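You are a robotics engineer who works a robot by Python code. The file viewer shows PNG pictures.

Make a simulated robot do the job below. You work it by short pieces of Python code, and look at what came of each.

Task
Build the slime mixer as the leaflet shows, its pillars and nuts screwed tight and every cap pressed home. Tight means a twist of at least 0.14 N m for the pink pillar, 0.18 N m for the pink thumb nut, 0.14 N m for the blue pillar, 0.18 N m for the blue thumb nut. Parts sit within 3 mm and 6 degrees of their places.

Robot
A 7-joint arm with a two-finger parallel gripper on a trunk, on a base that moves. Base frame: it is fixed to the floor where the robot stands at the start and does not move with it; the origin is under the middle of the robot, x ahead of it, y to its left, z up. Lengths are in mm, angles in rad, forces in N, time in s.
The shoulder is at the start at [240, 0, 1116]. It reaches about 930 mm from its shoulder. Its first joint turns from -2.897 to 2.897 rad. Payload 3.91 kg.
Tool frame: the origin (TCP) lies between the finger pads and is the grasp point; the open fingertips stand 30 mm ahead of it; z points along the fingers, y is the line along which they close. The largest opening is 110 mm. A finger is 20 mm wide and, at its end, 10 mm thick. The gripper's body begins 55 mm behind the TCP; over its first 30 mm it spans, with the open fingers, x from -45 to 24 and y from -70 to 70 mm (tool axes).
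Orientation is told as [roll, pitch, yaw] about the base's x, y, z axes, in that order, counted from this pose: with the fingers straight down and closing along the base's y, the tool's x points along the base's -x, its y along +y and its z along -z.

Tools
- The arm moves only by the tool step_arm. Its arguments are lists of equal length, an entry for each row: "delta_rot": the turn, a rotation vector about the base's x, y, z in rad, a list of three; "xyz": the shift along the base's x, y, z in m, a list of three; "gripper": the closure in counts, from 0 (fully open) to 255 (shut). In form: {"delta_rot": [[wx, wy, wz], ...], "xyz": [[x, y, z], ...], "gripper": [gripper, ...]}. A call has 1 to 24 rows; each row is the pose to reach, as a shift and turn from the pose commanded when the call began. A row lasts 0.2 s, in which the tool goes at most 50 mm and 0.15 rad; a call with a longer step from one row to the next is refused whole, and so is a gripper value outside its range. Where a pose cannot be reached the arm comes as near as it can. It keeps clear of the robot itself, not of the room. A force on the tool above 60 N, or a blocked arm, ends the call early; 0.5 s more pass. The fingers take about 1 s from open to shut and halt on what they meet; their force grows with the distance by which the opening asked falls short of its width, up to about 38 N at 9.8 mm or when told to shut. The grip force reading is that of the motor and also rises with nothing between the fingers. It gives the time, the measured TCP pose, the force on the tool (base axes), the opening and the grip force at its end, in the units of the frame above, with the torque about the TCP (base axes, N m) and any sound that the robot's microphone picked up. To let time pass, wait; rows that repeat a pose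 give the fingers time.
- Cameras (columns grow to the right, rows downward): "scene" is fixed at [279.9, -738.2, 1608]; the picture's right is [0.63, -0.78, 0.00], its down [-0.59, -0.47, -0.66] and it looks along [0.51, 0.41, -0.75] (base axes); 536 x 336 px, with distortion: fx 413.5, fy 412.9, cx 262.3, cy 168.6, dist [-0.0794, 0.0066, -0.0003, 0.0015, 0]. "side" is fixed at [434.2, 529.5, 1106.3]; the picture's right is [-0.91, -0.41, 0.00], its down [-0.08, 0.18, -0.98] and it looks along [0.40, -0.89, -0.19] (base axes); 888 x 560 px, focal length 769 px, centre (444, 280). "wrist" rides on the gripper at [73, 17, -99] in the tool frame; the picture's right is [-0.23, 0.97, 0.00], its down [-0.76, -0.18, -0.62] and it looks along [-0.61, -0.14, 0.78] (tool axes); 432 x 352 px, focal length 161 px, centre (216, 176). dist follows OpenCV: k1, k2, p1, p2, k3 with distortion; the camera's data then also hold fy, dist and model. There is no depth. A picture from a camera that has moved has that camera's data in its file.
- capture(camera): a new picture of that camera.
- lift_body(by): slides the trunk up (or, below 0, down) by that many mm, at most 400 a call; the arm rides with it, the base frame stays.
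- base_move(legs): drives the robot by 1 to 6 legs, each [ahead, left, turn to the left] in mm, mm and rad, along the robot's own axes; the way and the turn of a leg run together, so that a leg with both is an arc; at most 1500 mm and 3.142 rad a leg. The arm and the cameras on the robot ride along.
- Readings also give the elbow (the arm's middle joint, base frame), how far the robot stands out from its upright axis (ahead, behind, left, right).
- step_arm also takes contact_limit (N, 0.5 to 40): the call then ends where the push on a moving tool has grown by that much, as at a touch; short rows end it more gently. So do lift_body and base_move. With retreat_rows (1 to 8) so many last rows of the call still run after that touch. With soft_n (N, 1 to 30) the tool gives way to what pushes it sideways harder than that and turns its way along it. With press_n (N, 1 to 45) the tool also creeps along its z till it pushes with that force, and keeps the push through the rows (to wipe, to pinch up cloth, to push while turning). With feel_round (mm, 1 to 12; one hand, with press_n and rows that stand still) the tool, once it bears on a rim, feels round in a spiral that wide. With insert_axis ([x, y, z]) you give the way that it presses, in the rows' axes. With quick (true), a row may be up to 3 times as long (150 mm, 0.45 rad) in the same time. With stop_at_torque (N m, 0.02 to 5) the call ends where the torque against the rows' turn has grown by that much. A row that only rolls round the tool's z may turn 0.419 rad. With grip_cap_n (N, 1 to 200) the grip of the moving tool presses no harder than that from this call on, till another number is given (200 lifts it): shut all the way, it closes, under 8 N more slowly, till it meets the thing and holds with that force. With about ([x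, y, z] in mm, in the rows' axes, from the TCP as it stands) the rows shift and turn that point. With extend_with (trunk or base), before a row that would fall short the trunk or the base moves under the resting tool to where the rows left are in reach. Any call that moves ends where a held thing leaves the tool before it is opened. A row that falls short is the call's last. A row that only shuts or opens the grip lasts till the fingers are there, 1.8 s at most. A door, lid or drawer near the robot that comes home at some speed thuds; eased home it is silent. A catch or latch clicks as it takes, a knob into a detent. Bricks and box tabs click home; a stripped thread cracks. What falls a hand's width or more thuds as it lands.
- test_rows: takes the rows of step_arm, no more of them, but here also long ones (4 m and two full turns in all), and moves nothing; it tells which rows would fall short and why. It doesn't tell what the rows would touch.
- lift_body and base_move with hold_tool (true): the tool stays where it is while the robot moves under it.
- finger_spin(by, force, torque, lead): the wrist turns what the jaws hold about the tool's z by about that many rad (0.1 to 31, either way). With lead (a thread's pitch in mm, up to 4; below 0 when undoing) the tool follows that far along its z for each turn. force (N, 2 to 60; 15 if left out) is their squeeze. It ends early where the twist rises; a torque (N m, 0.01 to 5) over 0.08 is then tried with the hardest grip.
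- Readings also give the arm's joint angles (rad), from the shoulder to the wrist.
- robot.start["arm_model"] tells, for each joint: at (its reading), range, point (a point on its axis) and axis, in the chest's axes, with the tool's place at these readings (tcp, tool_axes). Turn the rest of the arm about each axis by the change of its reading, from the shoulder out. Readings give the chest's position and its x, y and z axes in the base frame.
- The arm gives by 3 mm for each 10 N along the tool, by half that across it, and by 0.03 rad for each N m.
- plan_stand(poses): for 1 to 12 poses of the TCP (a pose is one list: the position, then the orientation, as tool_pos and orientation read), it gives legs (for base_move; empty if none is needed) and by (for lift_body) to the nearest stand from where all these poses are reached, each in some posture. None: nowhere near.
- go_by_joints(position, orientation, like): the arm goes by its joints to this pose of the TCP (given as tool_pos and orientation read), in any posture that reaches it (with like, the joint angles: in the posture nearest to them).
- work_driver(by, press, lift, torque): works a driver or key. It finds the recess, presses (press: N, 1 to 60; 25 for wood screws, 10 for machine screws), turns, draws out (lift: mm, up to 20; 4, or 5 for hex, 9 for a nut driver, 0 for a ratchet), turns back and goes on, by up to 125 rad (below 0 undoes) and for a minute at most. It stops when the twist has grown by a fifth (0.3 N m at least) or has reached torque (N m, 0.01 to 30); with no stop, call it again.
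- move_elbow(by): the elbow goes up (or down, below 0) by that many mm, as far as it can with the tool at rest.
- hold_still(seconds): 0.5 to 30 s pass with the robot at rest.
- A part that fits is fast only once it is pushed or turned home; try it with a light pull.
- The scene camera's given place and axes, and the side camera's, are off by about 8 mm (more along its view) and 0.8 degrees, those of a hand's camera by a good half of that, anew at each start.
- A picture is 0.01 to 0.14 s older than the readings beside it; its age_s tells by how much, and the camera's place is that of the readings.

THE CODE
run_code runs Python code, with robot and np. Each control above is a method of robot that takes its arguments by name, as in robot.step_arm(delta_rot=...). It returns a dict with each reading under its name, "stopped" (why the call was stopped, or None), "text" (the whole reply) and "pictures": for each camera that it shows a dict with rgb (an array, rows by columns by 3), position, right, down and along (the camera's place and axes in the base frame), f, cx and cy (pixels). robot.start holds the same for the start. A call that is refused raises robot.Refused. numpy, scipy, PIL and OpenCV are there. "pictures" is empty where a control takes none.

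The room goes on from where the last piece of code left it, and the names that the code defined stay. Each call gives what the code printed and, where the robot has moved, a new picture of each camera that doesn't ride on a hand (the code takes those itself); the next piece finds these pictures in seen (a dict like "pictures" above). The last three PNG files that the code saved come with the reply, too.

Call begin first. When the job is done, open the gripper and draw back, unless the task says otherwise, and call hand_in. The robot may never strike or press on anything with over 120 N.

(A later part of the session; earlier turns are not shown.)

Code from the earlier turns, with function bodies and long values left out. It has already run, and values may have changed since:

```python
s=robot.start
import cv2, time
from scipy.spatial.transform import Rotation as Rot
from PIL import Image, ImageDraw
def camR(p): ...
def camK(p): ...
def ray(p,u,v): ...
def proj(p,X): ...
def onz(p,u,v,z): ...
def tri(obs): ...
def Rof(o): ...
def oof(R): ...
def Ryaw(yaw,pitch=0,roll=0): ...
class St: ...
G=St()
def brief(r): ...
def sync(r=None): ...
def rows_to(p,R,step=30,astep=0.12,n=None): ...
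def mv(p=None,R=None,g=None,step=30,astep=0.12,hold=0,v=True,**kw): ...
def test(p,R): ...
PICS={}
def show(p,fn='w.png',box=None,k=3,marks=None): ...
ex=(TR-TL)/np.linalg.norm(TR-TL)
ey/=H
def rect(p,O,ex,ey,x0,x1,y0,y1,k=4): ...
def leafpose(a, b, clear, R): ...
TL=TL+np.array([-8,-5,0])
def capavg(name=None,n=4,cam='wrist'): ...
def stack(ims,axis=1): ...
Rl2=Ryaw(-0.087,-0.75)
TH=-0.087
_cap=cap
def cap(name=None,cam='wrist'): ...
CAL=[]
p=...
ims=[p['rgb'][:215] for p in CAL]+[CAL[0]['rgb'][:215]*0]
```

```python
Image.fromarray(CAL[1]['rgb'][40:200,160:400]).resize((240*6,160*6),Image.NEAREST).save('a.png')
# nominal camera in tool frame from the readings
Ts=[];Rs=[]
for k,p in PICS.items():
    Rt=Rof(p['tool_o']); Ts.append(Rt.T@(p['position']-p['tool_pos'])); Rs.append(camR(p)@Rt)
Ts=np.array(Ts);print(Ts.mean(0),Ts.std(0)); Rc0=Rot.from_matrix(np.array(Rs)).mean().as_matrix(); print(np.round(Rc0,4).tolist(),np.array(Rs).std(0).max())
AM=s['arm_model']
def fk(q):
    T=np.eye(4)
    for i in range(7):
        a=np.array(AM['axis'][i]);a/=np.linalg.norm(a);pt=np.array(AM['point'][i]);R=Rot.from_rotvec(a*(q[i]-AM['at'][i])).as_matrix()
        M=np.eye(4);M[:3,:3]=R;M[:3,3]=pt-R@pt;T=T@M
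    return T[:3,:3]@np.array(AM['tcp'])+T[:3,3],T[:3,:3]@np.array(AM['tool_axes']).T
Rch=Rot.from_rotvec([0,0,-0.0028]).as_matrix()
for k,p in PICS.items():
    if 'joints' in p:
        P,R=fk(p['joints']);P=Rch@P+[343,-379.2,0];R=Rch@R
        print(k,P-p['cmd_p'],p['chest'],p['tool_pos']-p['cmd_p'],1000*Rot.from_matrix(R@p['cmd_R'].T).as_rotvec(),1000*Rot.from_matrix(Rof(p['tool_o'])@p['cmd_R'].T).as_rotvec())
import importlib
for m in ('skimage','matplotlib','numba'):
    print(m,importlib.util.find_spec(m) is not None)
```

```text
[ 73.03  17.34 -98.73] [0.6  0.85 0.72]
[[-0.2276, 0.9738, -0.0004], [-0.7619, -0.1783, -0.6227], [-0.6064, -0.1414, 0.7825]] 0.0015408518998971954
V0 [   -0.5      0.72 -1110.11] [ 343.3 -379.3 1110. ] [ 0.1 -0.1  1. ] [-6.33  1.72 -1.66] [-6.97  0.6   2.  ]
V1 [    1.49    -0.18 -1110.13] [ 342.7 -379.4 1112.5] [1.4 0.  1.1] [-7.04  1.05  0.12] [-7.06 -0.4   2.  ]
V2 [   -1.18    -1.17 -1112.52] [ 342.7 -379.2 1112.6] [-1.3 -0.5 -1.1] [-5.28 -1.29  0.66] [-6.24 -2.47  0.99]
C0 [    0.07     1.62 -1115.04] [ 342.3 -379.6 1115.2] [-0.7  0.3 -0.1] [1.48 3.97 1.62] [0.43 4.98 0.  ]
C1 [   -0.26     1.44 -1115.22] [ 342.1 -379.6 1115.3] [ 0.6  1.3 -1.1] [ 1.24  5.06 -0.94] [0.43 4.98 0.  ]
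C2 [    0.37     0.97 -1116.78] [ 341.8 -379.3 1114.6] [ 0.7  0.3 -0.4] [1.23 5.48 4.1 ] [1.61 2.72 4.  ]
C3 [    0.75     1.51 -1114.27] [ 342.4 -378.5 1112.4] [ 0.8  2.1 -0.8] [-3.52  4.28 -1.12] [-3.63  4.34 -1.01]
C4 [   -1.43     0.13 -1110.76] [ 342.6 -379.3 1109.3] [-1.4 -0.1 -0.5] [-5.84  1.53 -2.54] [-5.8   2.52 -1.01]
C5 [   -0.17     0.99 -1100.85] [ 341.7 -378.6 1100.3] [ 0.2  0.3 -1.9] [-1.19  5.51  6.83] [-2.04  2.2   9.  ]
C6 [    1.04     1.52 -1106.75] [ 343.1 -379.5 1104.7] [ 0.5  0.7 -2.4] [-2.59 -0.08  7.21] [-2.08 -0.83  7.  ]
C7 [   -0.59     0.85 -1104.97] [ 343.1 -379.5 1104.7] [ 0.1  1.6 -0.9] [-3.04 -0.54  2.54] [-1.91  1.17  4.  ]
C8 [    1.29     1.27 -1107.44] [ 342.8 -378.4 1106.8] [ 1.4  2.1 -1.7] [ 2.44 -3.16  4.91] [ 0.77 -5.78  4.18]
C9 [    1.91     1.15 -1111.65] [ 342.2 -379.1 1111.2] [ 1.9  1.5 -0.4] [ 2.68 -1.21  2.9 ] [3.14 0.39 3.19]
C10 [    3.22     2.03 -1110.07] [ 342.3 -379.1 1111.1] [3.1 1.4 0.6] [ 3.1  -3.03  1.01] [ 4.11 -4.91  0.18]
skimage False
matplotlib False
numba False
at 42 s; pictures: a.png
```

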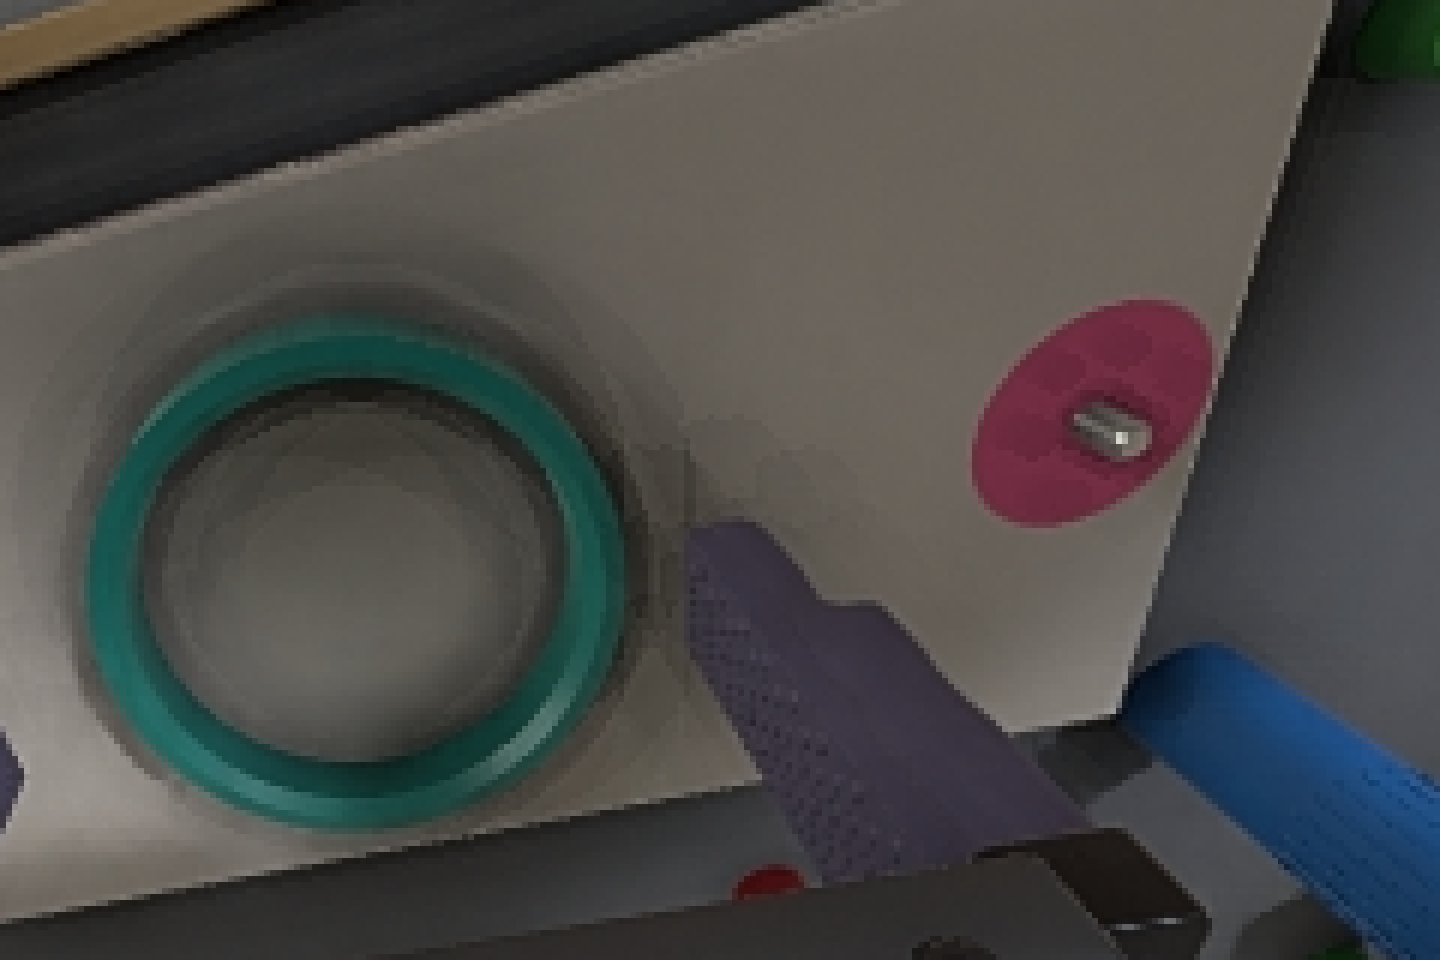

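```python
from scipy.optimize import least_squares
from scipy.ndimage import map_coordinates, gaussian_filter1d
class HE: pass
HE.t=np.array([73.0,17.3,-98.8]); HE.R=Rc0.copy(); HE.f=160.6; HE.t0=HE.t.copy(); HE.R0=Rc0.copy()
def toolpose(p):
    # fuse the readings: move reply, camera data, joints
    Rt1=Rof(p['tool_o']); Rt2=camR(p).T@HE.R0; Rs=[Rt1,Rt2]
    if 'joints' in p: Rs.append(Rch@fk(p['joints'])[1])
    Rt=Rot.from_matrix(np.array(Rs)).mean().as_matrix()
    P=(p['tool_pos']+(p['position']-Rt@HE.t0))/2
    return P,Rt
class Cam:
    def __init__(s,o,R,f,c=(215.5,175.5),img=None): s.o=o;s.R=R;s.f=f;s.c=np.array(c);s.img=img
    def proj(s,X):
        c=(np.asarray(X,float)-s.o)@s.R.T; return c[...,:2]/c[...,2:]*s.f+s.c
    def dirs(s,uv):
        uv=np.asarray(uv,float); return np.concatenate([(uv-s.c)/s.f,np.ones(uv.shape[:-1]+(1,))],-1)@s.R
    def onz(s,uv,z):
        d=s.dirs(uv); return s.o+d*((z-s.o[2])/d[...,2:])
def wcam(p,dp=None,he=None):
    P,Rt=p.get('pose') or toolpose(p)
    if dp is not None: P=P+dp[:3]; Rt=Rot.from_rotvec(dp[3:]).as_matrix()@Rt
    t,R,f=he or (HE.t,HE.R,HE.f)
    return Cam(P+Rt@t,R@Rt.T,f,img=p['rgb'])
SC={'pink':(1,-1,0),'red':(1,-1,0),'blue':(-1,0,1),'teal':(-1,1,0),'yellow':(.5,.5,-1),'green':(-.5,1,-.5),'white':(.33,.34,.33),'black':(-.33,-.34,-.33),'purple':(0,-1,1),'orange':(1,0,-1)}
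def gripmask(p,w=None):
    m=np.zeros((352,432),np.uint8); w=p.get('width',110) if w is None else w
    c=Cam(HE.t,HE.R,HE.f)
    for sg in (-1,1):
        for (z0,z1,th) in ((5,30.5,11.5),(-55,8,19)):
            X=np.array([[x,sg*y,z] for x in(-11,11) for y in (w/2-.5,w/2+th) for z in (z0,z1)])
            cv2.fillConvexPoly(m,cv2.convexHull(np.round(c.proj(X)).astype(np.int32)),1)
    cv2.fillConvexPoly(m,np.array([[66,352],[66,258],[92,215],[345,175],[365,190],[432,300],[432,352]],np.int32),1)
    return cv2.dilate(m,np.ones((3,3),np.uint8))
def esearch(img,col,pts,nrm,Rr=3,thr=6,mask=None):
    # normals point from the colour's inside to the outside
    S=img.astype(float)@np.array(SC[col] if isinstance(col,str) else col)
    ts=np.arange(-Rr-1.5,Rr+1.51,.25); Q=pts[:,None,:]+ts[None,:,None]*nrm[:,None,:]
    V=map_coordinates(S,[Q[...,1],Q[...,0]],order=1,mode='nearest')
    D=-gaussian_filter1d(V,2.4,axis=1,order=1)*4
    i=np.argmax(D[:,6:-6],1)+6; n=np.arange(len(pts))
    a,b,c=D[n,i-1],D[n,i],D[n,i+1]; off=np.clip(.5*(a-c)/np.minimum(a-2*b+c,-1e-9),-1,1)
    t=ts[i]+off*.25; E=pts+t[:,None]*nrm
    ok=(b>thr)&(i>6)&(i<len(ts)-7)&(E[:,0]>2)&(E[:,1]>2)&(E[:,0]<img.shape[1]-3)&(E[:,1]<img.shape[0]-3)
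    if mask is not None:
        ok&=mask[np.clip(np.round(E[:,1]).astype(int),0,img.shape[0]-1),np.clip(np.round(E[:,0]).astype(int),0,img.shape[1]-1)]==0
    return E[ok]
AN=np.linspace(0,2*np.pi,72,endpoint=False); CIR=np.stack([np.cos(AN),np.sin(AN),0*AN],1)
def resample(poly,ds=1.5):
    P=np.vstack([poly,poly[:1]]); L=np.r_[0,np.cumsum(np.linalg.norm(np.diff(P,axis=0),axis=1))]
    n=int(min(300,max(16,L[-1]/ds))); t=np.linspace(0,L[-1],n,endpoint=False)
    Q=np.stack([np.interp(t,L,P[:,0]),np.interp(t,L,P[:,1])],1); T=np.roll(Q,-1,0)-np.roll(Q,1,0); T/=np.linalg.norm(T,axis=1)[:,None]+1e-9
    N=np.stack([T[:,1],-T[:,0]],1)
    if ((Q-Q.mean(0))*N).sum()<0: N=-N
    return Q,N
# a feature: (kind, colour, data). 'out': outline of circles [(x,y,z,r)..]; 'in': the hole through them; 'line': (A,B,inside point)
def outline(cam,f):
    k,col,d=f[:3]
    if k=='line':
        A,B,I=[np.array(x,float) for x in d]; X=A+np.linspace(.06,.94,40)[:,None]*(B-A)
        X=X[((X-cam.o)@cam.R[2])>15]
        if len(X)<3: return np.zeros((0,2)),np.zeros((0,2))
        Q=cam.proj(X); T=Q[-1]-Q[0]; T/=np.linalg.norm(T); N=np.array([T[1],-T[0]])
        if (cam.proj(X[0]+.02*(I-X[0]))-Q[0])@N>0: N=-N
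        return Q,np.tile(N,(len(Q),1))
    Xs=[np.array(c[:3])+CIR*c[3] for c in d]
    if min(((X-cam.o)@cam.R[2]).min() for X in Xs)<10: return np.zeros((0,2)),np.zeros((0,2))
    Ps=[cam.proj(X).astype(np.float32) for X in Xs]
    if k=='out': return resample(cv2.convexHull(np.vstack(Ps))[:,0].astype(float))
    h=cv2.convexHull(Ps[0])
    for P in Ps[1:]:
        a,h=cv2.intersectConvexConvex(h,cv2.convexHull(P))
        if h is None or a<=0: return np.zeros((0,2)),np.zeros((0,2))
    Q,N=resample(h[:,0].astype(float)); return Q,-N
def fres(cam,f,E):
    k,col,d=f[:3]
    if len(E)==0: return np.zeros(0)
    D=cam.dirs(E)
    if k=='line':
        A,B=np.array(d[0],float),np.array(d[1],float); n=np.cross(A-cam.o,B-cam.o); nc=cam.R@n
        return (D@n)/np.linalg.norm(nc[:2])*cam.f
    d=np.array(d,float); best=None
    segs=[(d[0],d[0])] if len(d)==1 else ([(d[i],d[i+1]) for i in range(len(d)-1)] if k=='out' else [(x,x) for x in d])
    sl=D[:,:2]/D[:,2:]
    for a,b in segs:
        qa=cam.o[:2]+sl*(a[2]-cam.o[2])-a[:2]; qb=cam.o[:2]+sl*(b[2]-cam.o[2])-b[:2]
        e=qb-qa; L=np.linalg.norm(e,axis=1)+1e-9; eh=e/L[:,None]; s0=-(qa*eh).sum(1); h=np.abs(qa[:,0]*eh[:,1]-qa[:,1]*eh[:,0])
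        m=np.clip((b[3]-a[3])/L,-.9999,.9999); t=np.clip((s0+h*m/np.sqrt(1-m*m))/L,0,1)
        res=np.linalg.norm(qa+e*t[:,None],axis=1)-(a[3]+t*(b[3]-a[3]))
        res=res*cam.f/np.abs((a[2]+t*(b[2]-a[2])-cam.o[2])/D[:,2])
        best=res if best is None else (np.minimum(best,res) if k=='out' else np.maximum(best,res))
    return best
def fit(x0,model,prior=None,radii=(5,3,2),thr=6,fs=0.4,v=True):
    # model(x) -> list of (cam, mask, [features])
    x=np.array(x0,float)
    for Rr in radii:
        Es=[]
        for cam,mask,feats in model(x):
            row=[]
            for f in feats:
                Q,N=outline(cam,f)
                if len(f)>3 and len(Q): keep=f[3](cam,Q,N); Q,N=Q[keep],N[keep]
                row.append(esearch(cam.img,f[1],Q,N,Rr,thr,mask) if len(Q) else Q)
            Es.append(row)
        def raw(x): return np.concatenate([fres(cam,f,E) for (cam,mask,feats),row in zip(model(x),Es) for f,E in zip(feats,row)])
        sc=max(fs,Rr/5)
        def fun(x):
            e=raw(x); e=np.sign(e)*np.sqrt(np.log1p((e/sc)**2))*sc/0.6
            return np.r_[e,prior(x)] if prior else e
        sol=least_squares(fun,x,x_scale='jac',max_nfev=25); x=sol.x
    e=raw(x)
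    try: sd=np.sqrt(np.diag(np.linalg.pinv(sol.jac.T@sol.jac)))
    except: sd=x*0
    if v: print('n',len(e),'med|e| %.2f'%np.median(np.abs(e)),'inl %.2f'%np.mean(np.abs(e)<.7))
    fit.Es=Es; fit.sd=sd; fit.m=model(x)
    return x
def overlay(cam,feats,Es=None,box=None,k=4,gain=1.3,pad=10):
    Qs=[outline(cam,f)[0] for f in feats]
    if box is None:
        A=np.vstack(Qs); box=(int(max(0,A[:,0].min()-pad)),int(max(0,A[:,1].min()-pad)),int(min(cam.img.shape[1],A[:,0].max()+pad)),int(min(cam.img.shape[0],A[:,1].max()+pad)))
    im=Image.fromarray(np.clip(cam.img*float(gain),0,255).astype(np.uint8)).crop(box)
    if k>20: k=k/max(im.width,im.height)
    im=im.resize((int(im.width*k),int(im.height*k)),Image.BICUBIC); dr=ImageDraw.Draw(im)
    for Q in Qs:
        for u,v in Q: x,y=(u+.5-box[0])*k,(v+.5-box[1])*k; dr.rectangle([x-.6,y-.6,x+.6,y+.6],fill=(255,255,0))
    for E in Es or []:
        for u,v in E: x,y=(u+.5-box[0])*k,(v+.5-box[1])*k; dr.point([x,y],fill=(0,255,255))
    return im
def sheet(ims,fn='a.png',cols=3):
    ims=[Image.fromarray(i) if isinstance(i,np.ndarray) else i for i in ims]
    w=max(i.width for i in ims);h=max(i.height for i in ims);cols=min(cols,len(ims));rows=(len(ims)+cols-1)//cols
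    S=Image.new('RGB',(w*cols,h*rows))
    for i,m in enumerate(ims): S.paste(m,((i%cols)*w,(i//cols)*h))
    S.save(fn)
CALS=CAL+[PICS['V2']]
for p in CALS: p['pose']=None; p['pose']=toolpose(p); p['mask']=gripmask(p)
def blob(p,col,X,rad=18,thr=25):
    c=wcam(p); uv=c.proj(X); S=p['rgb'].astype(float)@np.array(SC[col]); yy,xx=np.mgrid[:352,:432]
    m=(S>thr)&((xx-uv[0])**2+(yy-uv[1])**2<rad**2); return uv,(xx[m].mean(),yy[m].mean())
for i in (0,1,6,7):
    for col,X in (('pink',[742,-265,805]),('blue',[722,-510,805])):
        uv,c=blob(CAL[i],col,X,26); print(i,col,uv,c,wcam(CAL[i]).onz(np.array(c),805))
```

```text
0 pink [303.51  74.97] (np.float64(307.9223880597015), np.float64(83.52985074626865)) [ 753.62 -259.52  805.  ]
0 blue [126.98 120.77] (np.float64(137.35194174757282), np.float64(127.79368932038835)) [ 735.82 -501.9   805.  ]
1 pink [338.78  97.29] (np.float64(342.50475184794084), np.float64(106.26715945089757)) [ 751.55 -260.63  805.  ]
1 blue [102.19 152.65] (np.float64(115.39192399049881), np.float64(157.48931116389548)) [ 731.92 -500.18  805.  ]
6 pink [116.59 163.24] (np.float64(107.13207547169812), np.float64(154.32075471698113)) [ 755.27 -263.    805.  ]
6 blue [346.03 113.94] (np.float64(337.0081168831169), np.float64(102.63636363636364)) [ 735.72 -500.36  805.  ]
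7 pink [138.8  126.59] (np.float64(128.80285035629453), np.float64(117.8147268408551)) [ 758.27 -258.78  805.  ]
7 blue [305.45  85.  ] (np.float64(297.5283630470016), np.float64(73.57860615883307)) [ 738.87 -500.02  805.  ]
at 42 s; pictures: none, as the robot has not moved
```

```python
def pframe(cx,cy,th):
    a=np.array([np.cos(th),np.sin(th),0]); b=np.array([-np.sin(th),np.cos(th),0]); return np.array([cx,cy,0.]),a,b   # a: away from robot, b: toward pink
def plate_feats(q,lines=True):
    cx,cy,th,z,half,rd,ro,ri,hr,L,W=q; C,a,b=pframe(cx,cy,th); C=C+[0,0,z]
    F=[('out','pink',[(*(C+b*half),rd)]),('out','blue',[(*(C-b*half),rd)]),
       ('out','teal',[(*C,ro),(*(C+[0,0,hr]),ro)]),('in','teal',[(*C,ri),(*(C+[0,0,hr]),ri)])]
    if lines:
        cs=[C+a*W+b*L,C+a*W-b*L,C-a*W-b*L,C-a*W+b*L]
        for i,n in enumerate((a,-b,-a,b)):
            F.append(('line','white',(cs[i],cs[(i+1)%4],C),(lambda cam,Q,N,n=n,A=cs[i]: np.full(len(Q),(cam.o-A)@n<-3))))
    return F
q0=[745,-380.7,-0.083,805,120,17,43,35,12,140,62]
def he_of(x): return (HE.t0+x[:3],Rot.from_rotvec(x[3:6]).as_matrix()@HE.R0,160.6+x[6])
def model(x):
    he=he_of(x[11:18]); F=plate_feats(x[:11])
    return [(wcam(p,None,he),p['mask'],F) for p in CALS]
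x=fit(np.r_[q0,np.zeros(7)],model,lambda x: np.r_[x[11:14]/4,x[14:17]/.01,x[17]/.5],radii=(7,5,3,2))
print(np.round(x,4).tolist()); print(np.round(fit.sd,4).tolist())
sheet([overlay(c,F,E,box=(0,0,432,215),k=1.8) for (c,m,F),E in list(zip(fit.m,fit.Es))[:8]],cols=2)
```

```text
n 5726 med|e| 0.24 inl 0.90
[747.5177, -379.2803, -0.072, 798.7145, 125.7982, 17.9745, 45.8966, 39.9923, 15.6923, 144.9706, 65.0177, 2.6322, 1.3512, -1.5924, 0.0083, -0.004, 0.0014, -0.2107]
[0.0215, 0.0203, 0.0012, 3.3076, 0.0987, 0.0316, 0.0465, 0.0435, 0.1137, 0.1105, 0.0613, 0.1455, 0.1273, 3.2992, 0.0005, 0.0009, 0.0009, 0.1629]
at 42 s; pictures: a.png
```

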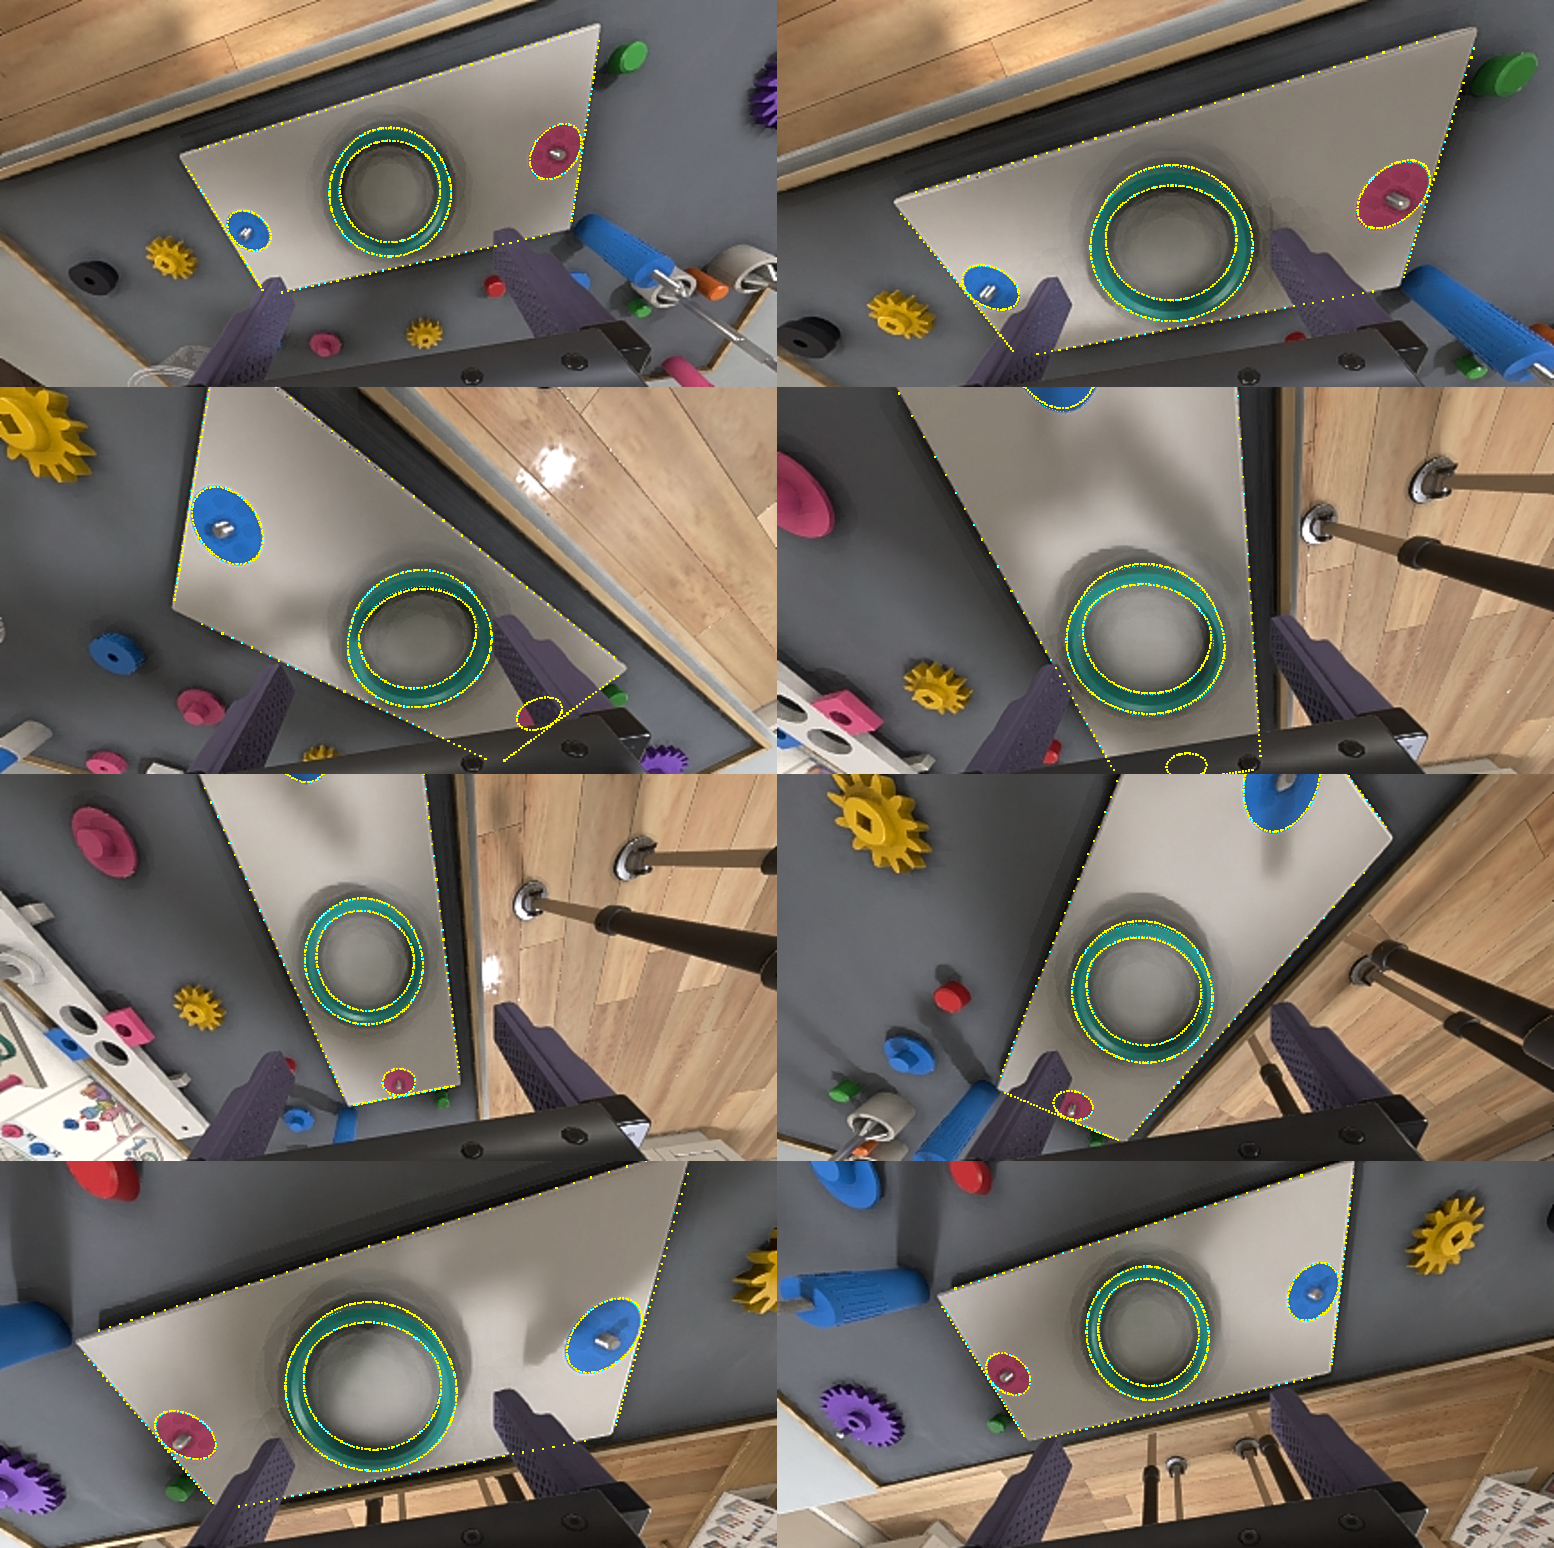

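```python
for i,(pos,yaw,pitch) in enumerate([((745,-400,900),3.14,0),((760,-400,900),3.14,0.45),((745,-400,900),3.14,-0.25),((745,-400,900),1.57,0),((745,-370,900),1.57,0.45),((745,-400,900),0,0),((745,-400,900),0,0.45),((790,-400,900),0,-0.3)]):
    mv(pos,Ryaw(TH+yaw,pitch),hold=2,v=False); p=capavg('T%d'%i,3); p['pose']=toolpose(p); p['mask']=gripmask(p); CALS.append(p)
    print(p['position']-Rof(p['tool_o'])@HE.t0-p['tool_pos'], p['pose'][0]-G.p)
mv([790,-400,960],Ryaw(TH),hold=2)
n=len(CALS)
def model(x):
    he=he_of(x[11:18]); F=plate_feats(x[:11])
    return [(wcam(p,x[18+6*i:24+6*i],he),p['mask'],F) for i,p in enumerate(CALS)]
x18=x.copy()
t0=time.time()
x=fit(np.r_[x18,np.zeros(6*n)],model,lambda x: np.r_[x[11:14]/4,x[14:17]/.01,x[17]/.1,(x[18:].reshape(-1,6)/[.5,.5,.5,.001,.001,.001]).ravel()],radii=(3,2))
print(time.time()-t0)
print(np.round(x[:18],4).tolist()); print(np.round(fit.sd[:18],4).tolist()); print(x[18:].reshape(-1,6)*[1,1,1,1e3,1e3,1e3])
```

```text
[ 1.35  0.98 -0.5 ] [ 1.22 -0.44 -0.19]
[ 1.29 -0.06  0.37] [-4.75  0.07 -1.12]
[0.26 0.37 0.69] [-4.58 -0.84  0.76]
[-0.18  0.9   0.27] [-5.3  -0.77  0.5 ]
[-0.08  0.56  0.07] [-5.06 -0.02 -0.27]
!! far from commanded [ 745. -400.  900.]
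[ 1.11  1.4  -0.06] [ 0.5   0.69 -0.08]
[ 1.19  0.07 -1.06] [3.07 0.81 0.57]
[-1.71  0.27 -0.71] [2.32 1.   1.73]
tool_pos=[790.5, -400.5, 961.5] orientation=[0.004, 0.002, -0.09] ft_force=[-0.1, -0.6, 0.2] torque=[0.03, -0.02, -0.02] grip_width=109.9 finger_force=0.1 j7=2.019 | mean force: [-0.03, 0.65, 1.03] | joints allow a turn about the tool's z of: [0.873, -5.061]  err [ 0.5 -0.5  1.5]
n 9413 med|e| 0.14 inl 0.95
110.41771483421326
[747.3297, -379.2541, -0.0721, 802.7998, 125.6475, 17.9508, 45.9185, 39.8804, 15.3154, 144.8109, 64.854, 1.9802, 1.3195, -5.8229, 0.0048, -0.0028, 0.002, 0.0039]
[0.1193, 0.1252, 0.0017, 0.7159, 0.4168, 0.0623, 0.1534, 0.1339, 0.0907, 0.48, 0.2166, 0.2799, 0.2029, 0.6913, 0.0006, 0.0012, 0.0013, 0.0869]
[[ 0.26  0.72 -0.55 -0.05 -0.3   0.05]
 [-0.94  0.3   0.54  0.12  0.36  0.86]
 [-0.05  0.43 -0.63  0.23  0.05 -1.02]
 [-0.19 -0.95 -0.44 -0.71  0.02 -0.34]
 [-0.17  0.23 -0.42  0.16  0.01  0.06]
 [ 0.04  0.22  0.34 -0.2  -0.15  0.8 ]
 [ 0.21 -0.36  0.66 -0.71 -0.64 -0.44]
 [-0.46  0.11  0.35  0.32  0.24  0.38]
 [-0.03 -0.77  0.28 -0.18  0.16 -1.1 ]
 [-0.09 -0.13 -0.28  0.34 -0.05  0.26]
 [-0.19  0.1  -0.18 -0.28  0.18  0.58]
 [-0.04  0.22  0.02 -0.12 -0.26  0.34]
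 [ 0.25  0.5  -0.24 -0.53 -0.29  0.08]
 [-0.36 -0.4   0.12 -0.16  0.02  0.5 ]
 [ 0.29  0.49 -0.74 -0.02  0.29  0.18]
 [ 0.09  0.09  0.01 -0.64 -0.13 -0.42]
 [ 0.12  0.2   0.43  0.09 -0.27 -0.56]
 [ 1.04 -0.31  0.07 -0.04 -0.5  -0.51]
 [ 0.13 -0.33  0.85 -0.02 -0.09  0.11]
 [ 0.08 -0.36 -0.18 -0.47 -0.78  0.15]]
at 60 s; pictures: scene, side
```

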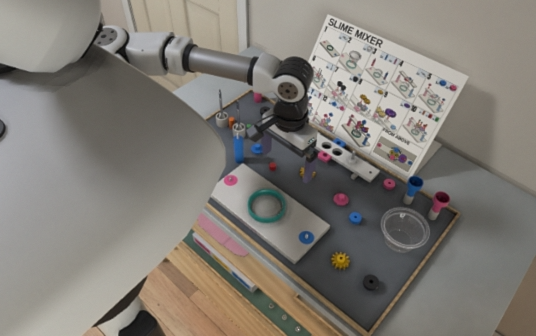

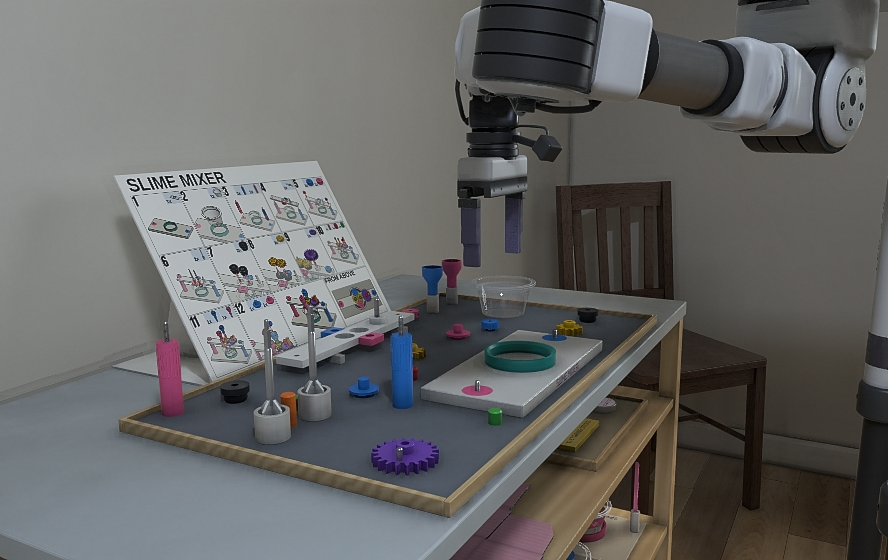

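```python
HE.t,HE.R,HE.f=he_of(x[11:18]); PL=x[:11].copy()
PL[4:]=[125.8,18,46,40,15.4,145,65]
print(HE.t)
c=Cam(HE.t,HE.R,HE.f,img=CALS[6]['rgb'])
marks=[c.proj([xx,sg*yy,zz]) for sg in(-1,1) for xx in(-10,10) for yy in (55,65) for zz in (30,20,10,0)]
show(CALS[6],'b.png',box=(90,110,350,200),k=6,marks=marks)
def look(name,pos,yaw=0,pitch=0,n=3,v=False,g=None):
    r=mv(pos,Ryaw(TH+yaw,pitch),hold=1,v=v,g=g)
    if r['stopped'] or 'short' in r['text']: print(brief(r))
    return snap(name,n)
def snap(name=None,n=3):
    p=capavg(name,n); p['width']=G.last['grip_width']; p['pose']=toolpose(p); p['mask']=gripmask(p); return p
for k in ('V0','V1'): p=PICS[k]; p['pose']=toolpose(p); p['mask']=gripmask(p)
a=look('S1',[880,-520,930]); b=look('S2',[900,-680,940]); c=look('S3',[760,-650,900])
sheet([Image.fromarray(np.rot90(p['rgb'][:215],2)).resize((1296,645),Image.BICUBIC) for p in (a,b)],'a.png',1)
show(np.rot90(c['rgb'][:215],2),'c.png',k=3)
```

```text
[  74.98   18.62 -104.62]
at 65 s; pictures: scene, side, b.png, a.png, c.png
```

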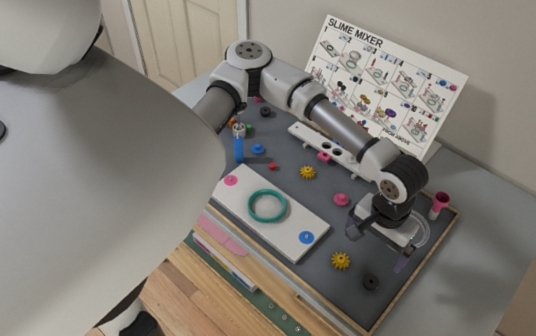

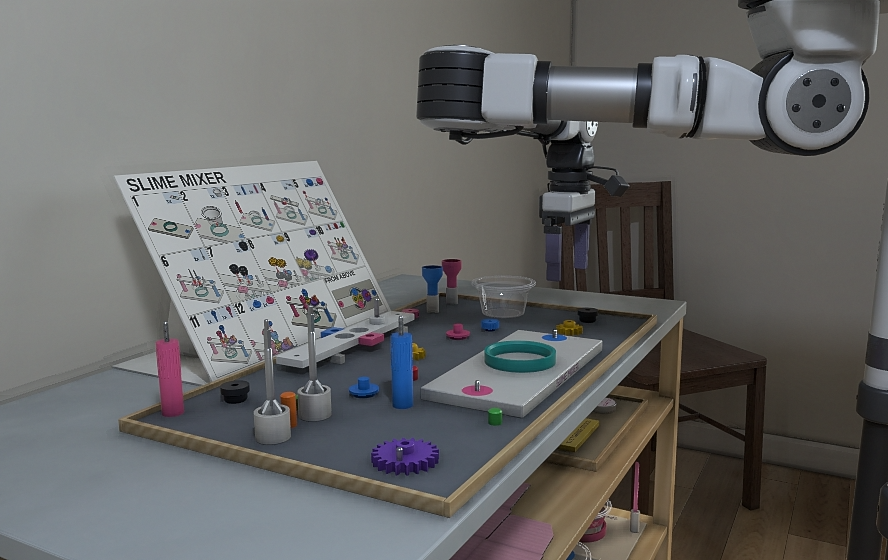

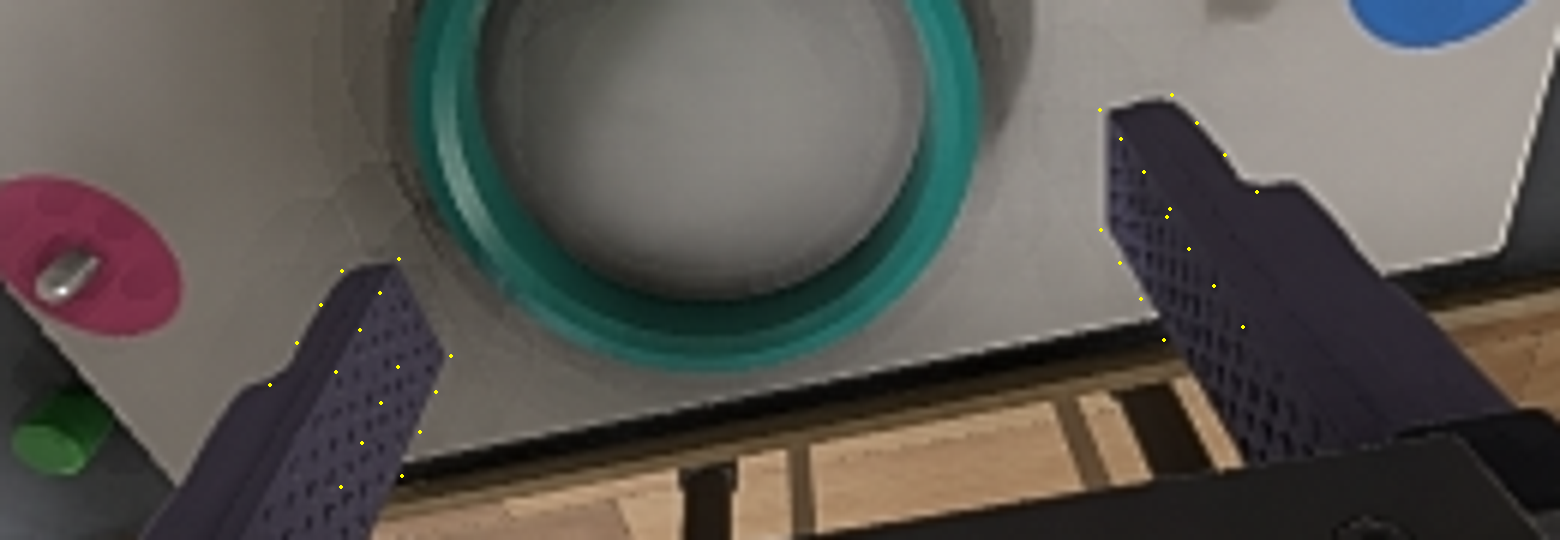

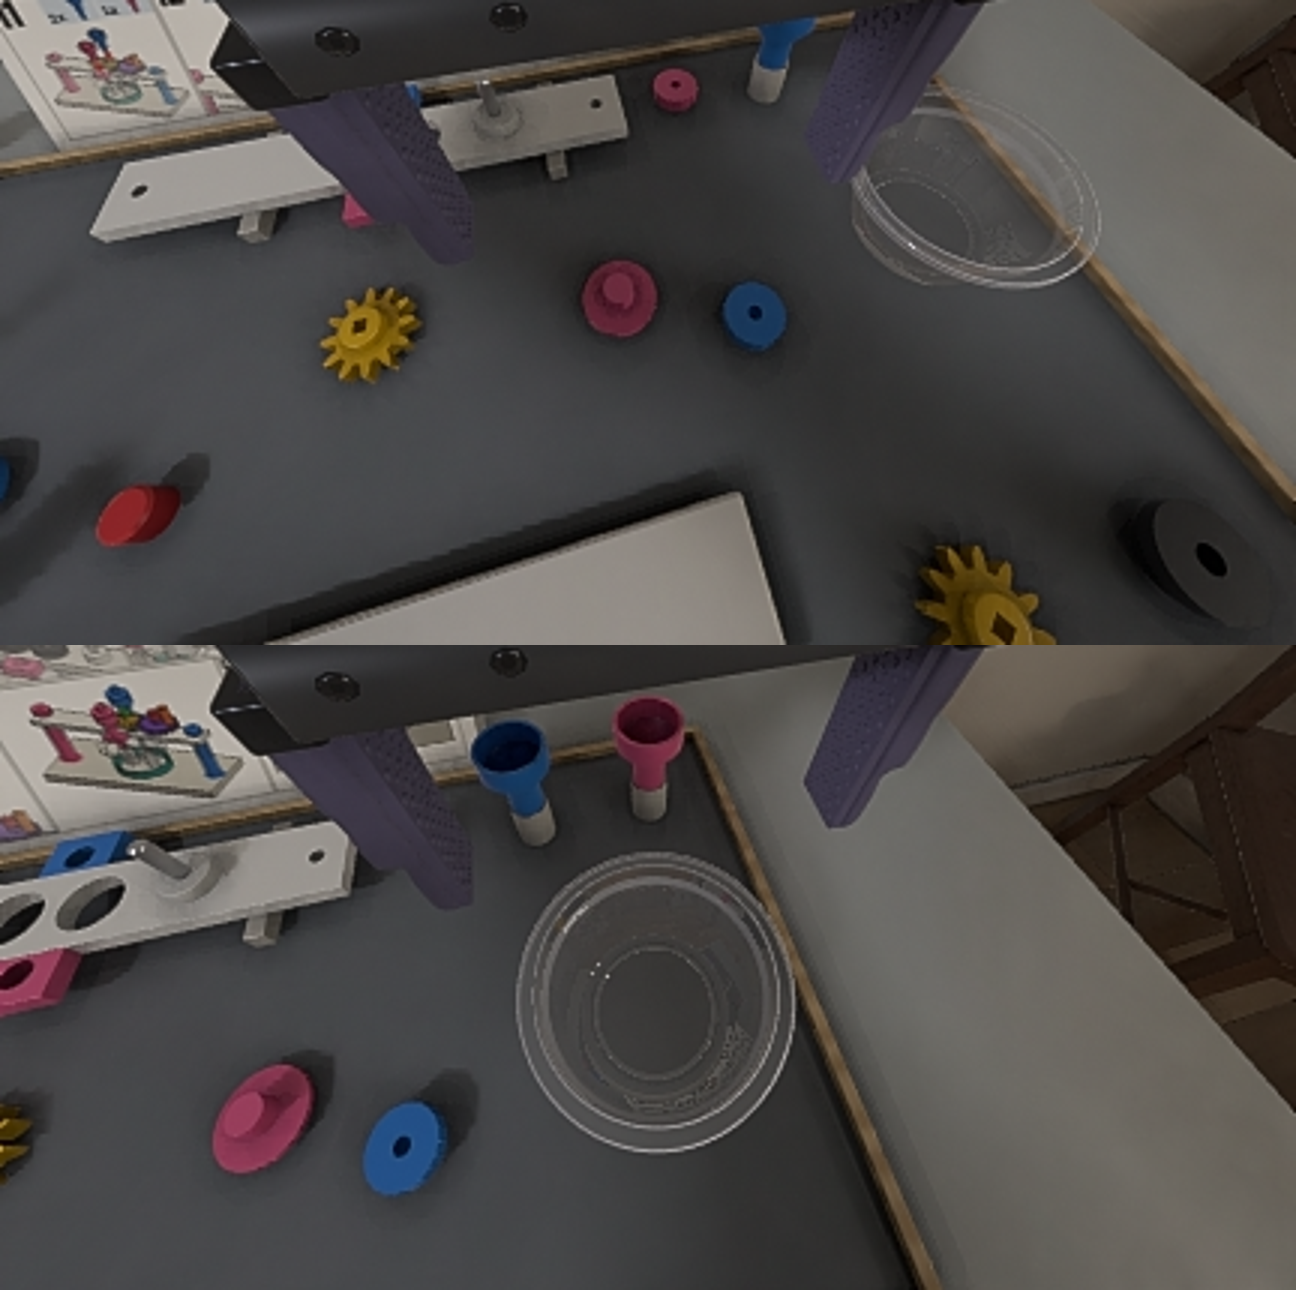

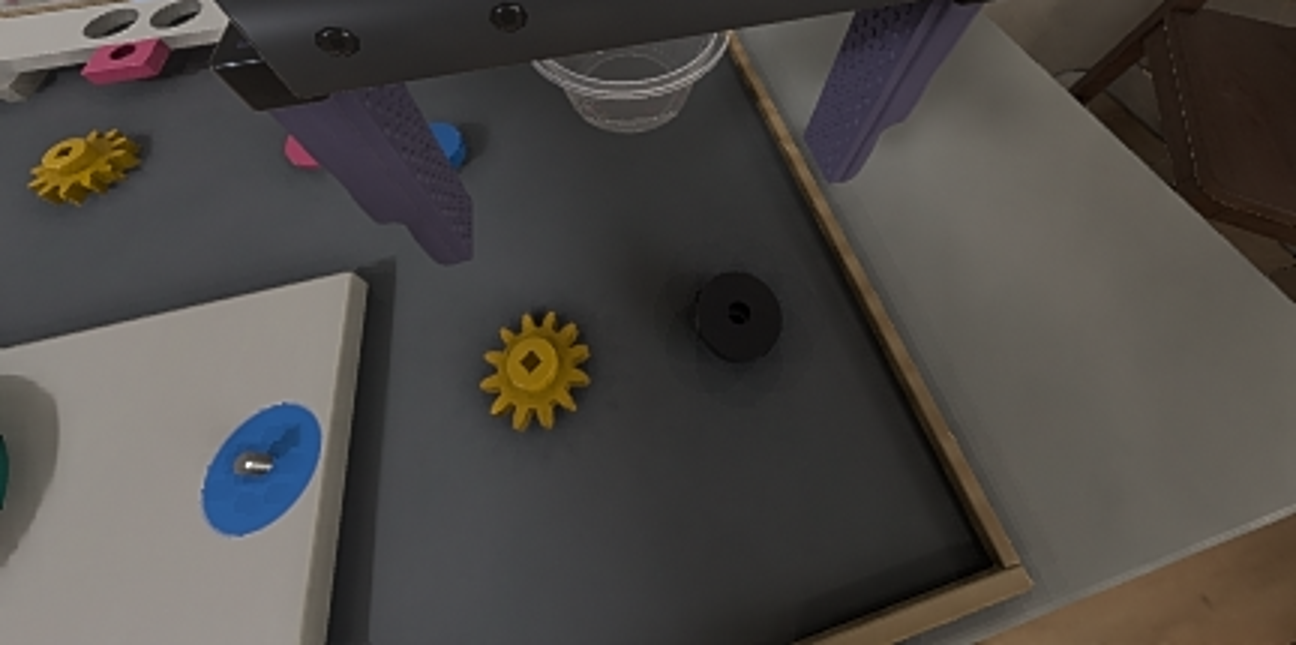

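```python
look('S3b',[800,-650,940],1.2)
look('S3c',[920,-640,950],1.57)
look('S4',[1020,-500,920],0.0)
look('S5',[1020,-330,920],0.0)
look('S5b',[900,-300,960],0.0)
look('S6',[920,-130,965],0.0)
look('S7',[1040,-130,965],0.0)
look('S8',[980,-130,965],1.57)
look('S8b',[860,-160,965],1.57)
look('S9',[790,-140,965],0.3)
def up(p,k=3): return Image.fromarray(np.rot90(p['rgb'][:215],2)).resize((int(432*k),int(215*k)),Image.BICUBIC)
sheet([up(PICS[k]) for k in ('S4','S5')],'a.png',1)
sheet([up(PICS[k]) for k in ('S6','S7')],'b.png',1)
sheet([up(PICS[k]) for k in ('S8','S9')],'c.png',1)
```

```text
!! far from commanded [1040. -130.  965.]
tool_pos=[1009.9, -127.9, 965.4] orientation=[0.003, 0.001, -0.089] ft_force=[-0.1, 0.1, 0.6] torque=[0.01, 0.01, 0.02] grip_width=109.9 finger_force=0.1 j7=3.012 | out of reach, approached as far as the arm can: row 4 (row 4: joint 7 at its end (1 is at the shoulder); short by 29.0 mm and 0.0 rad) | joints allow a turn about the tool's z of: [0.0, -5.934]
at 86 s; pictures: scene, side, a.png, b.png, c.png
```

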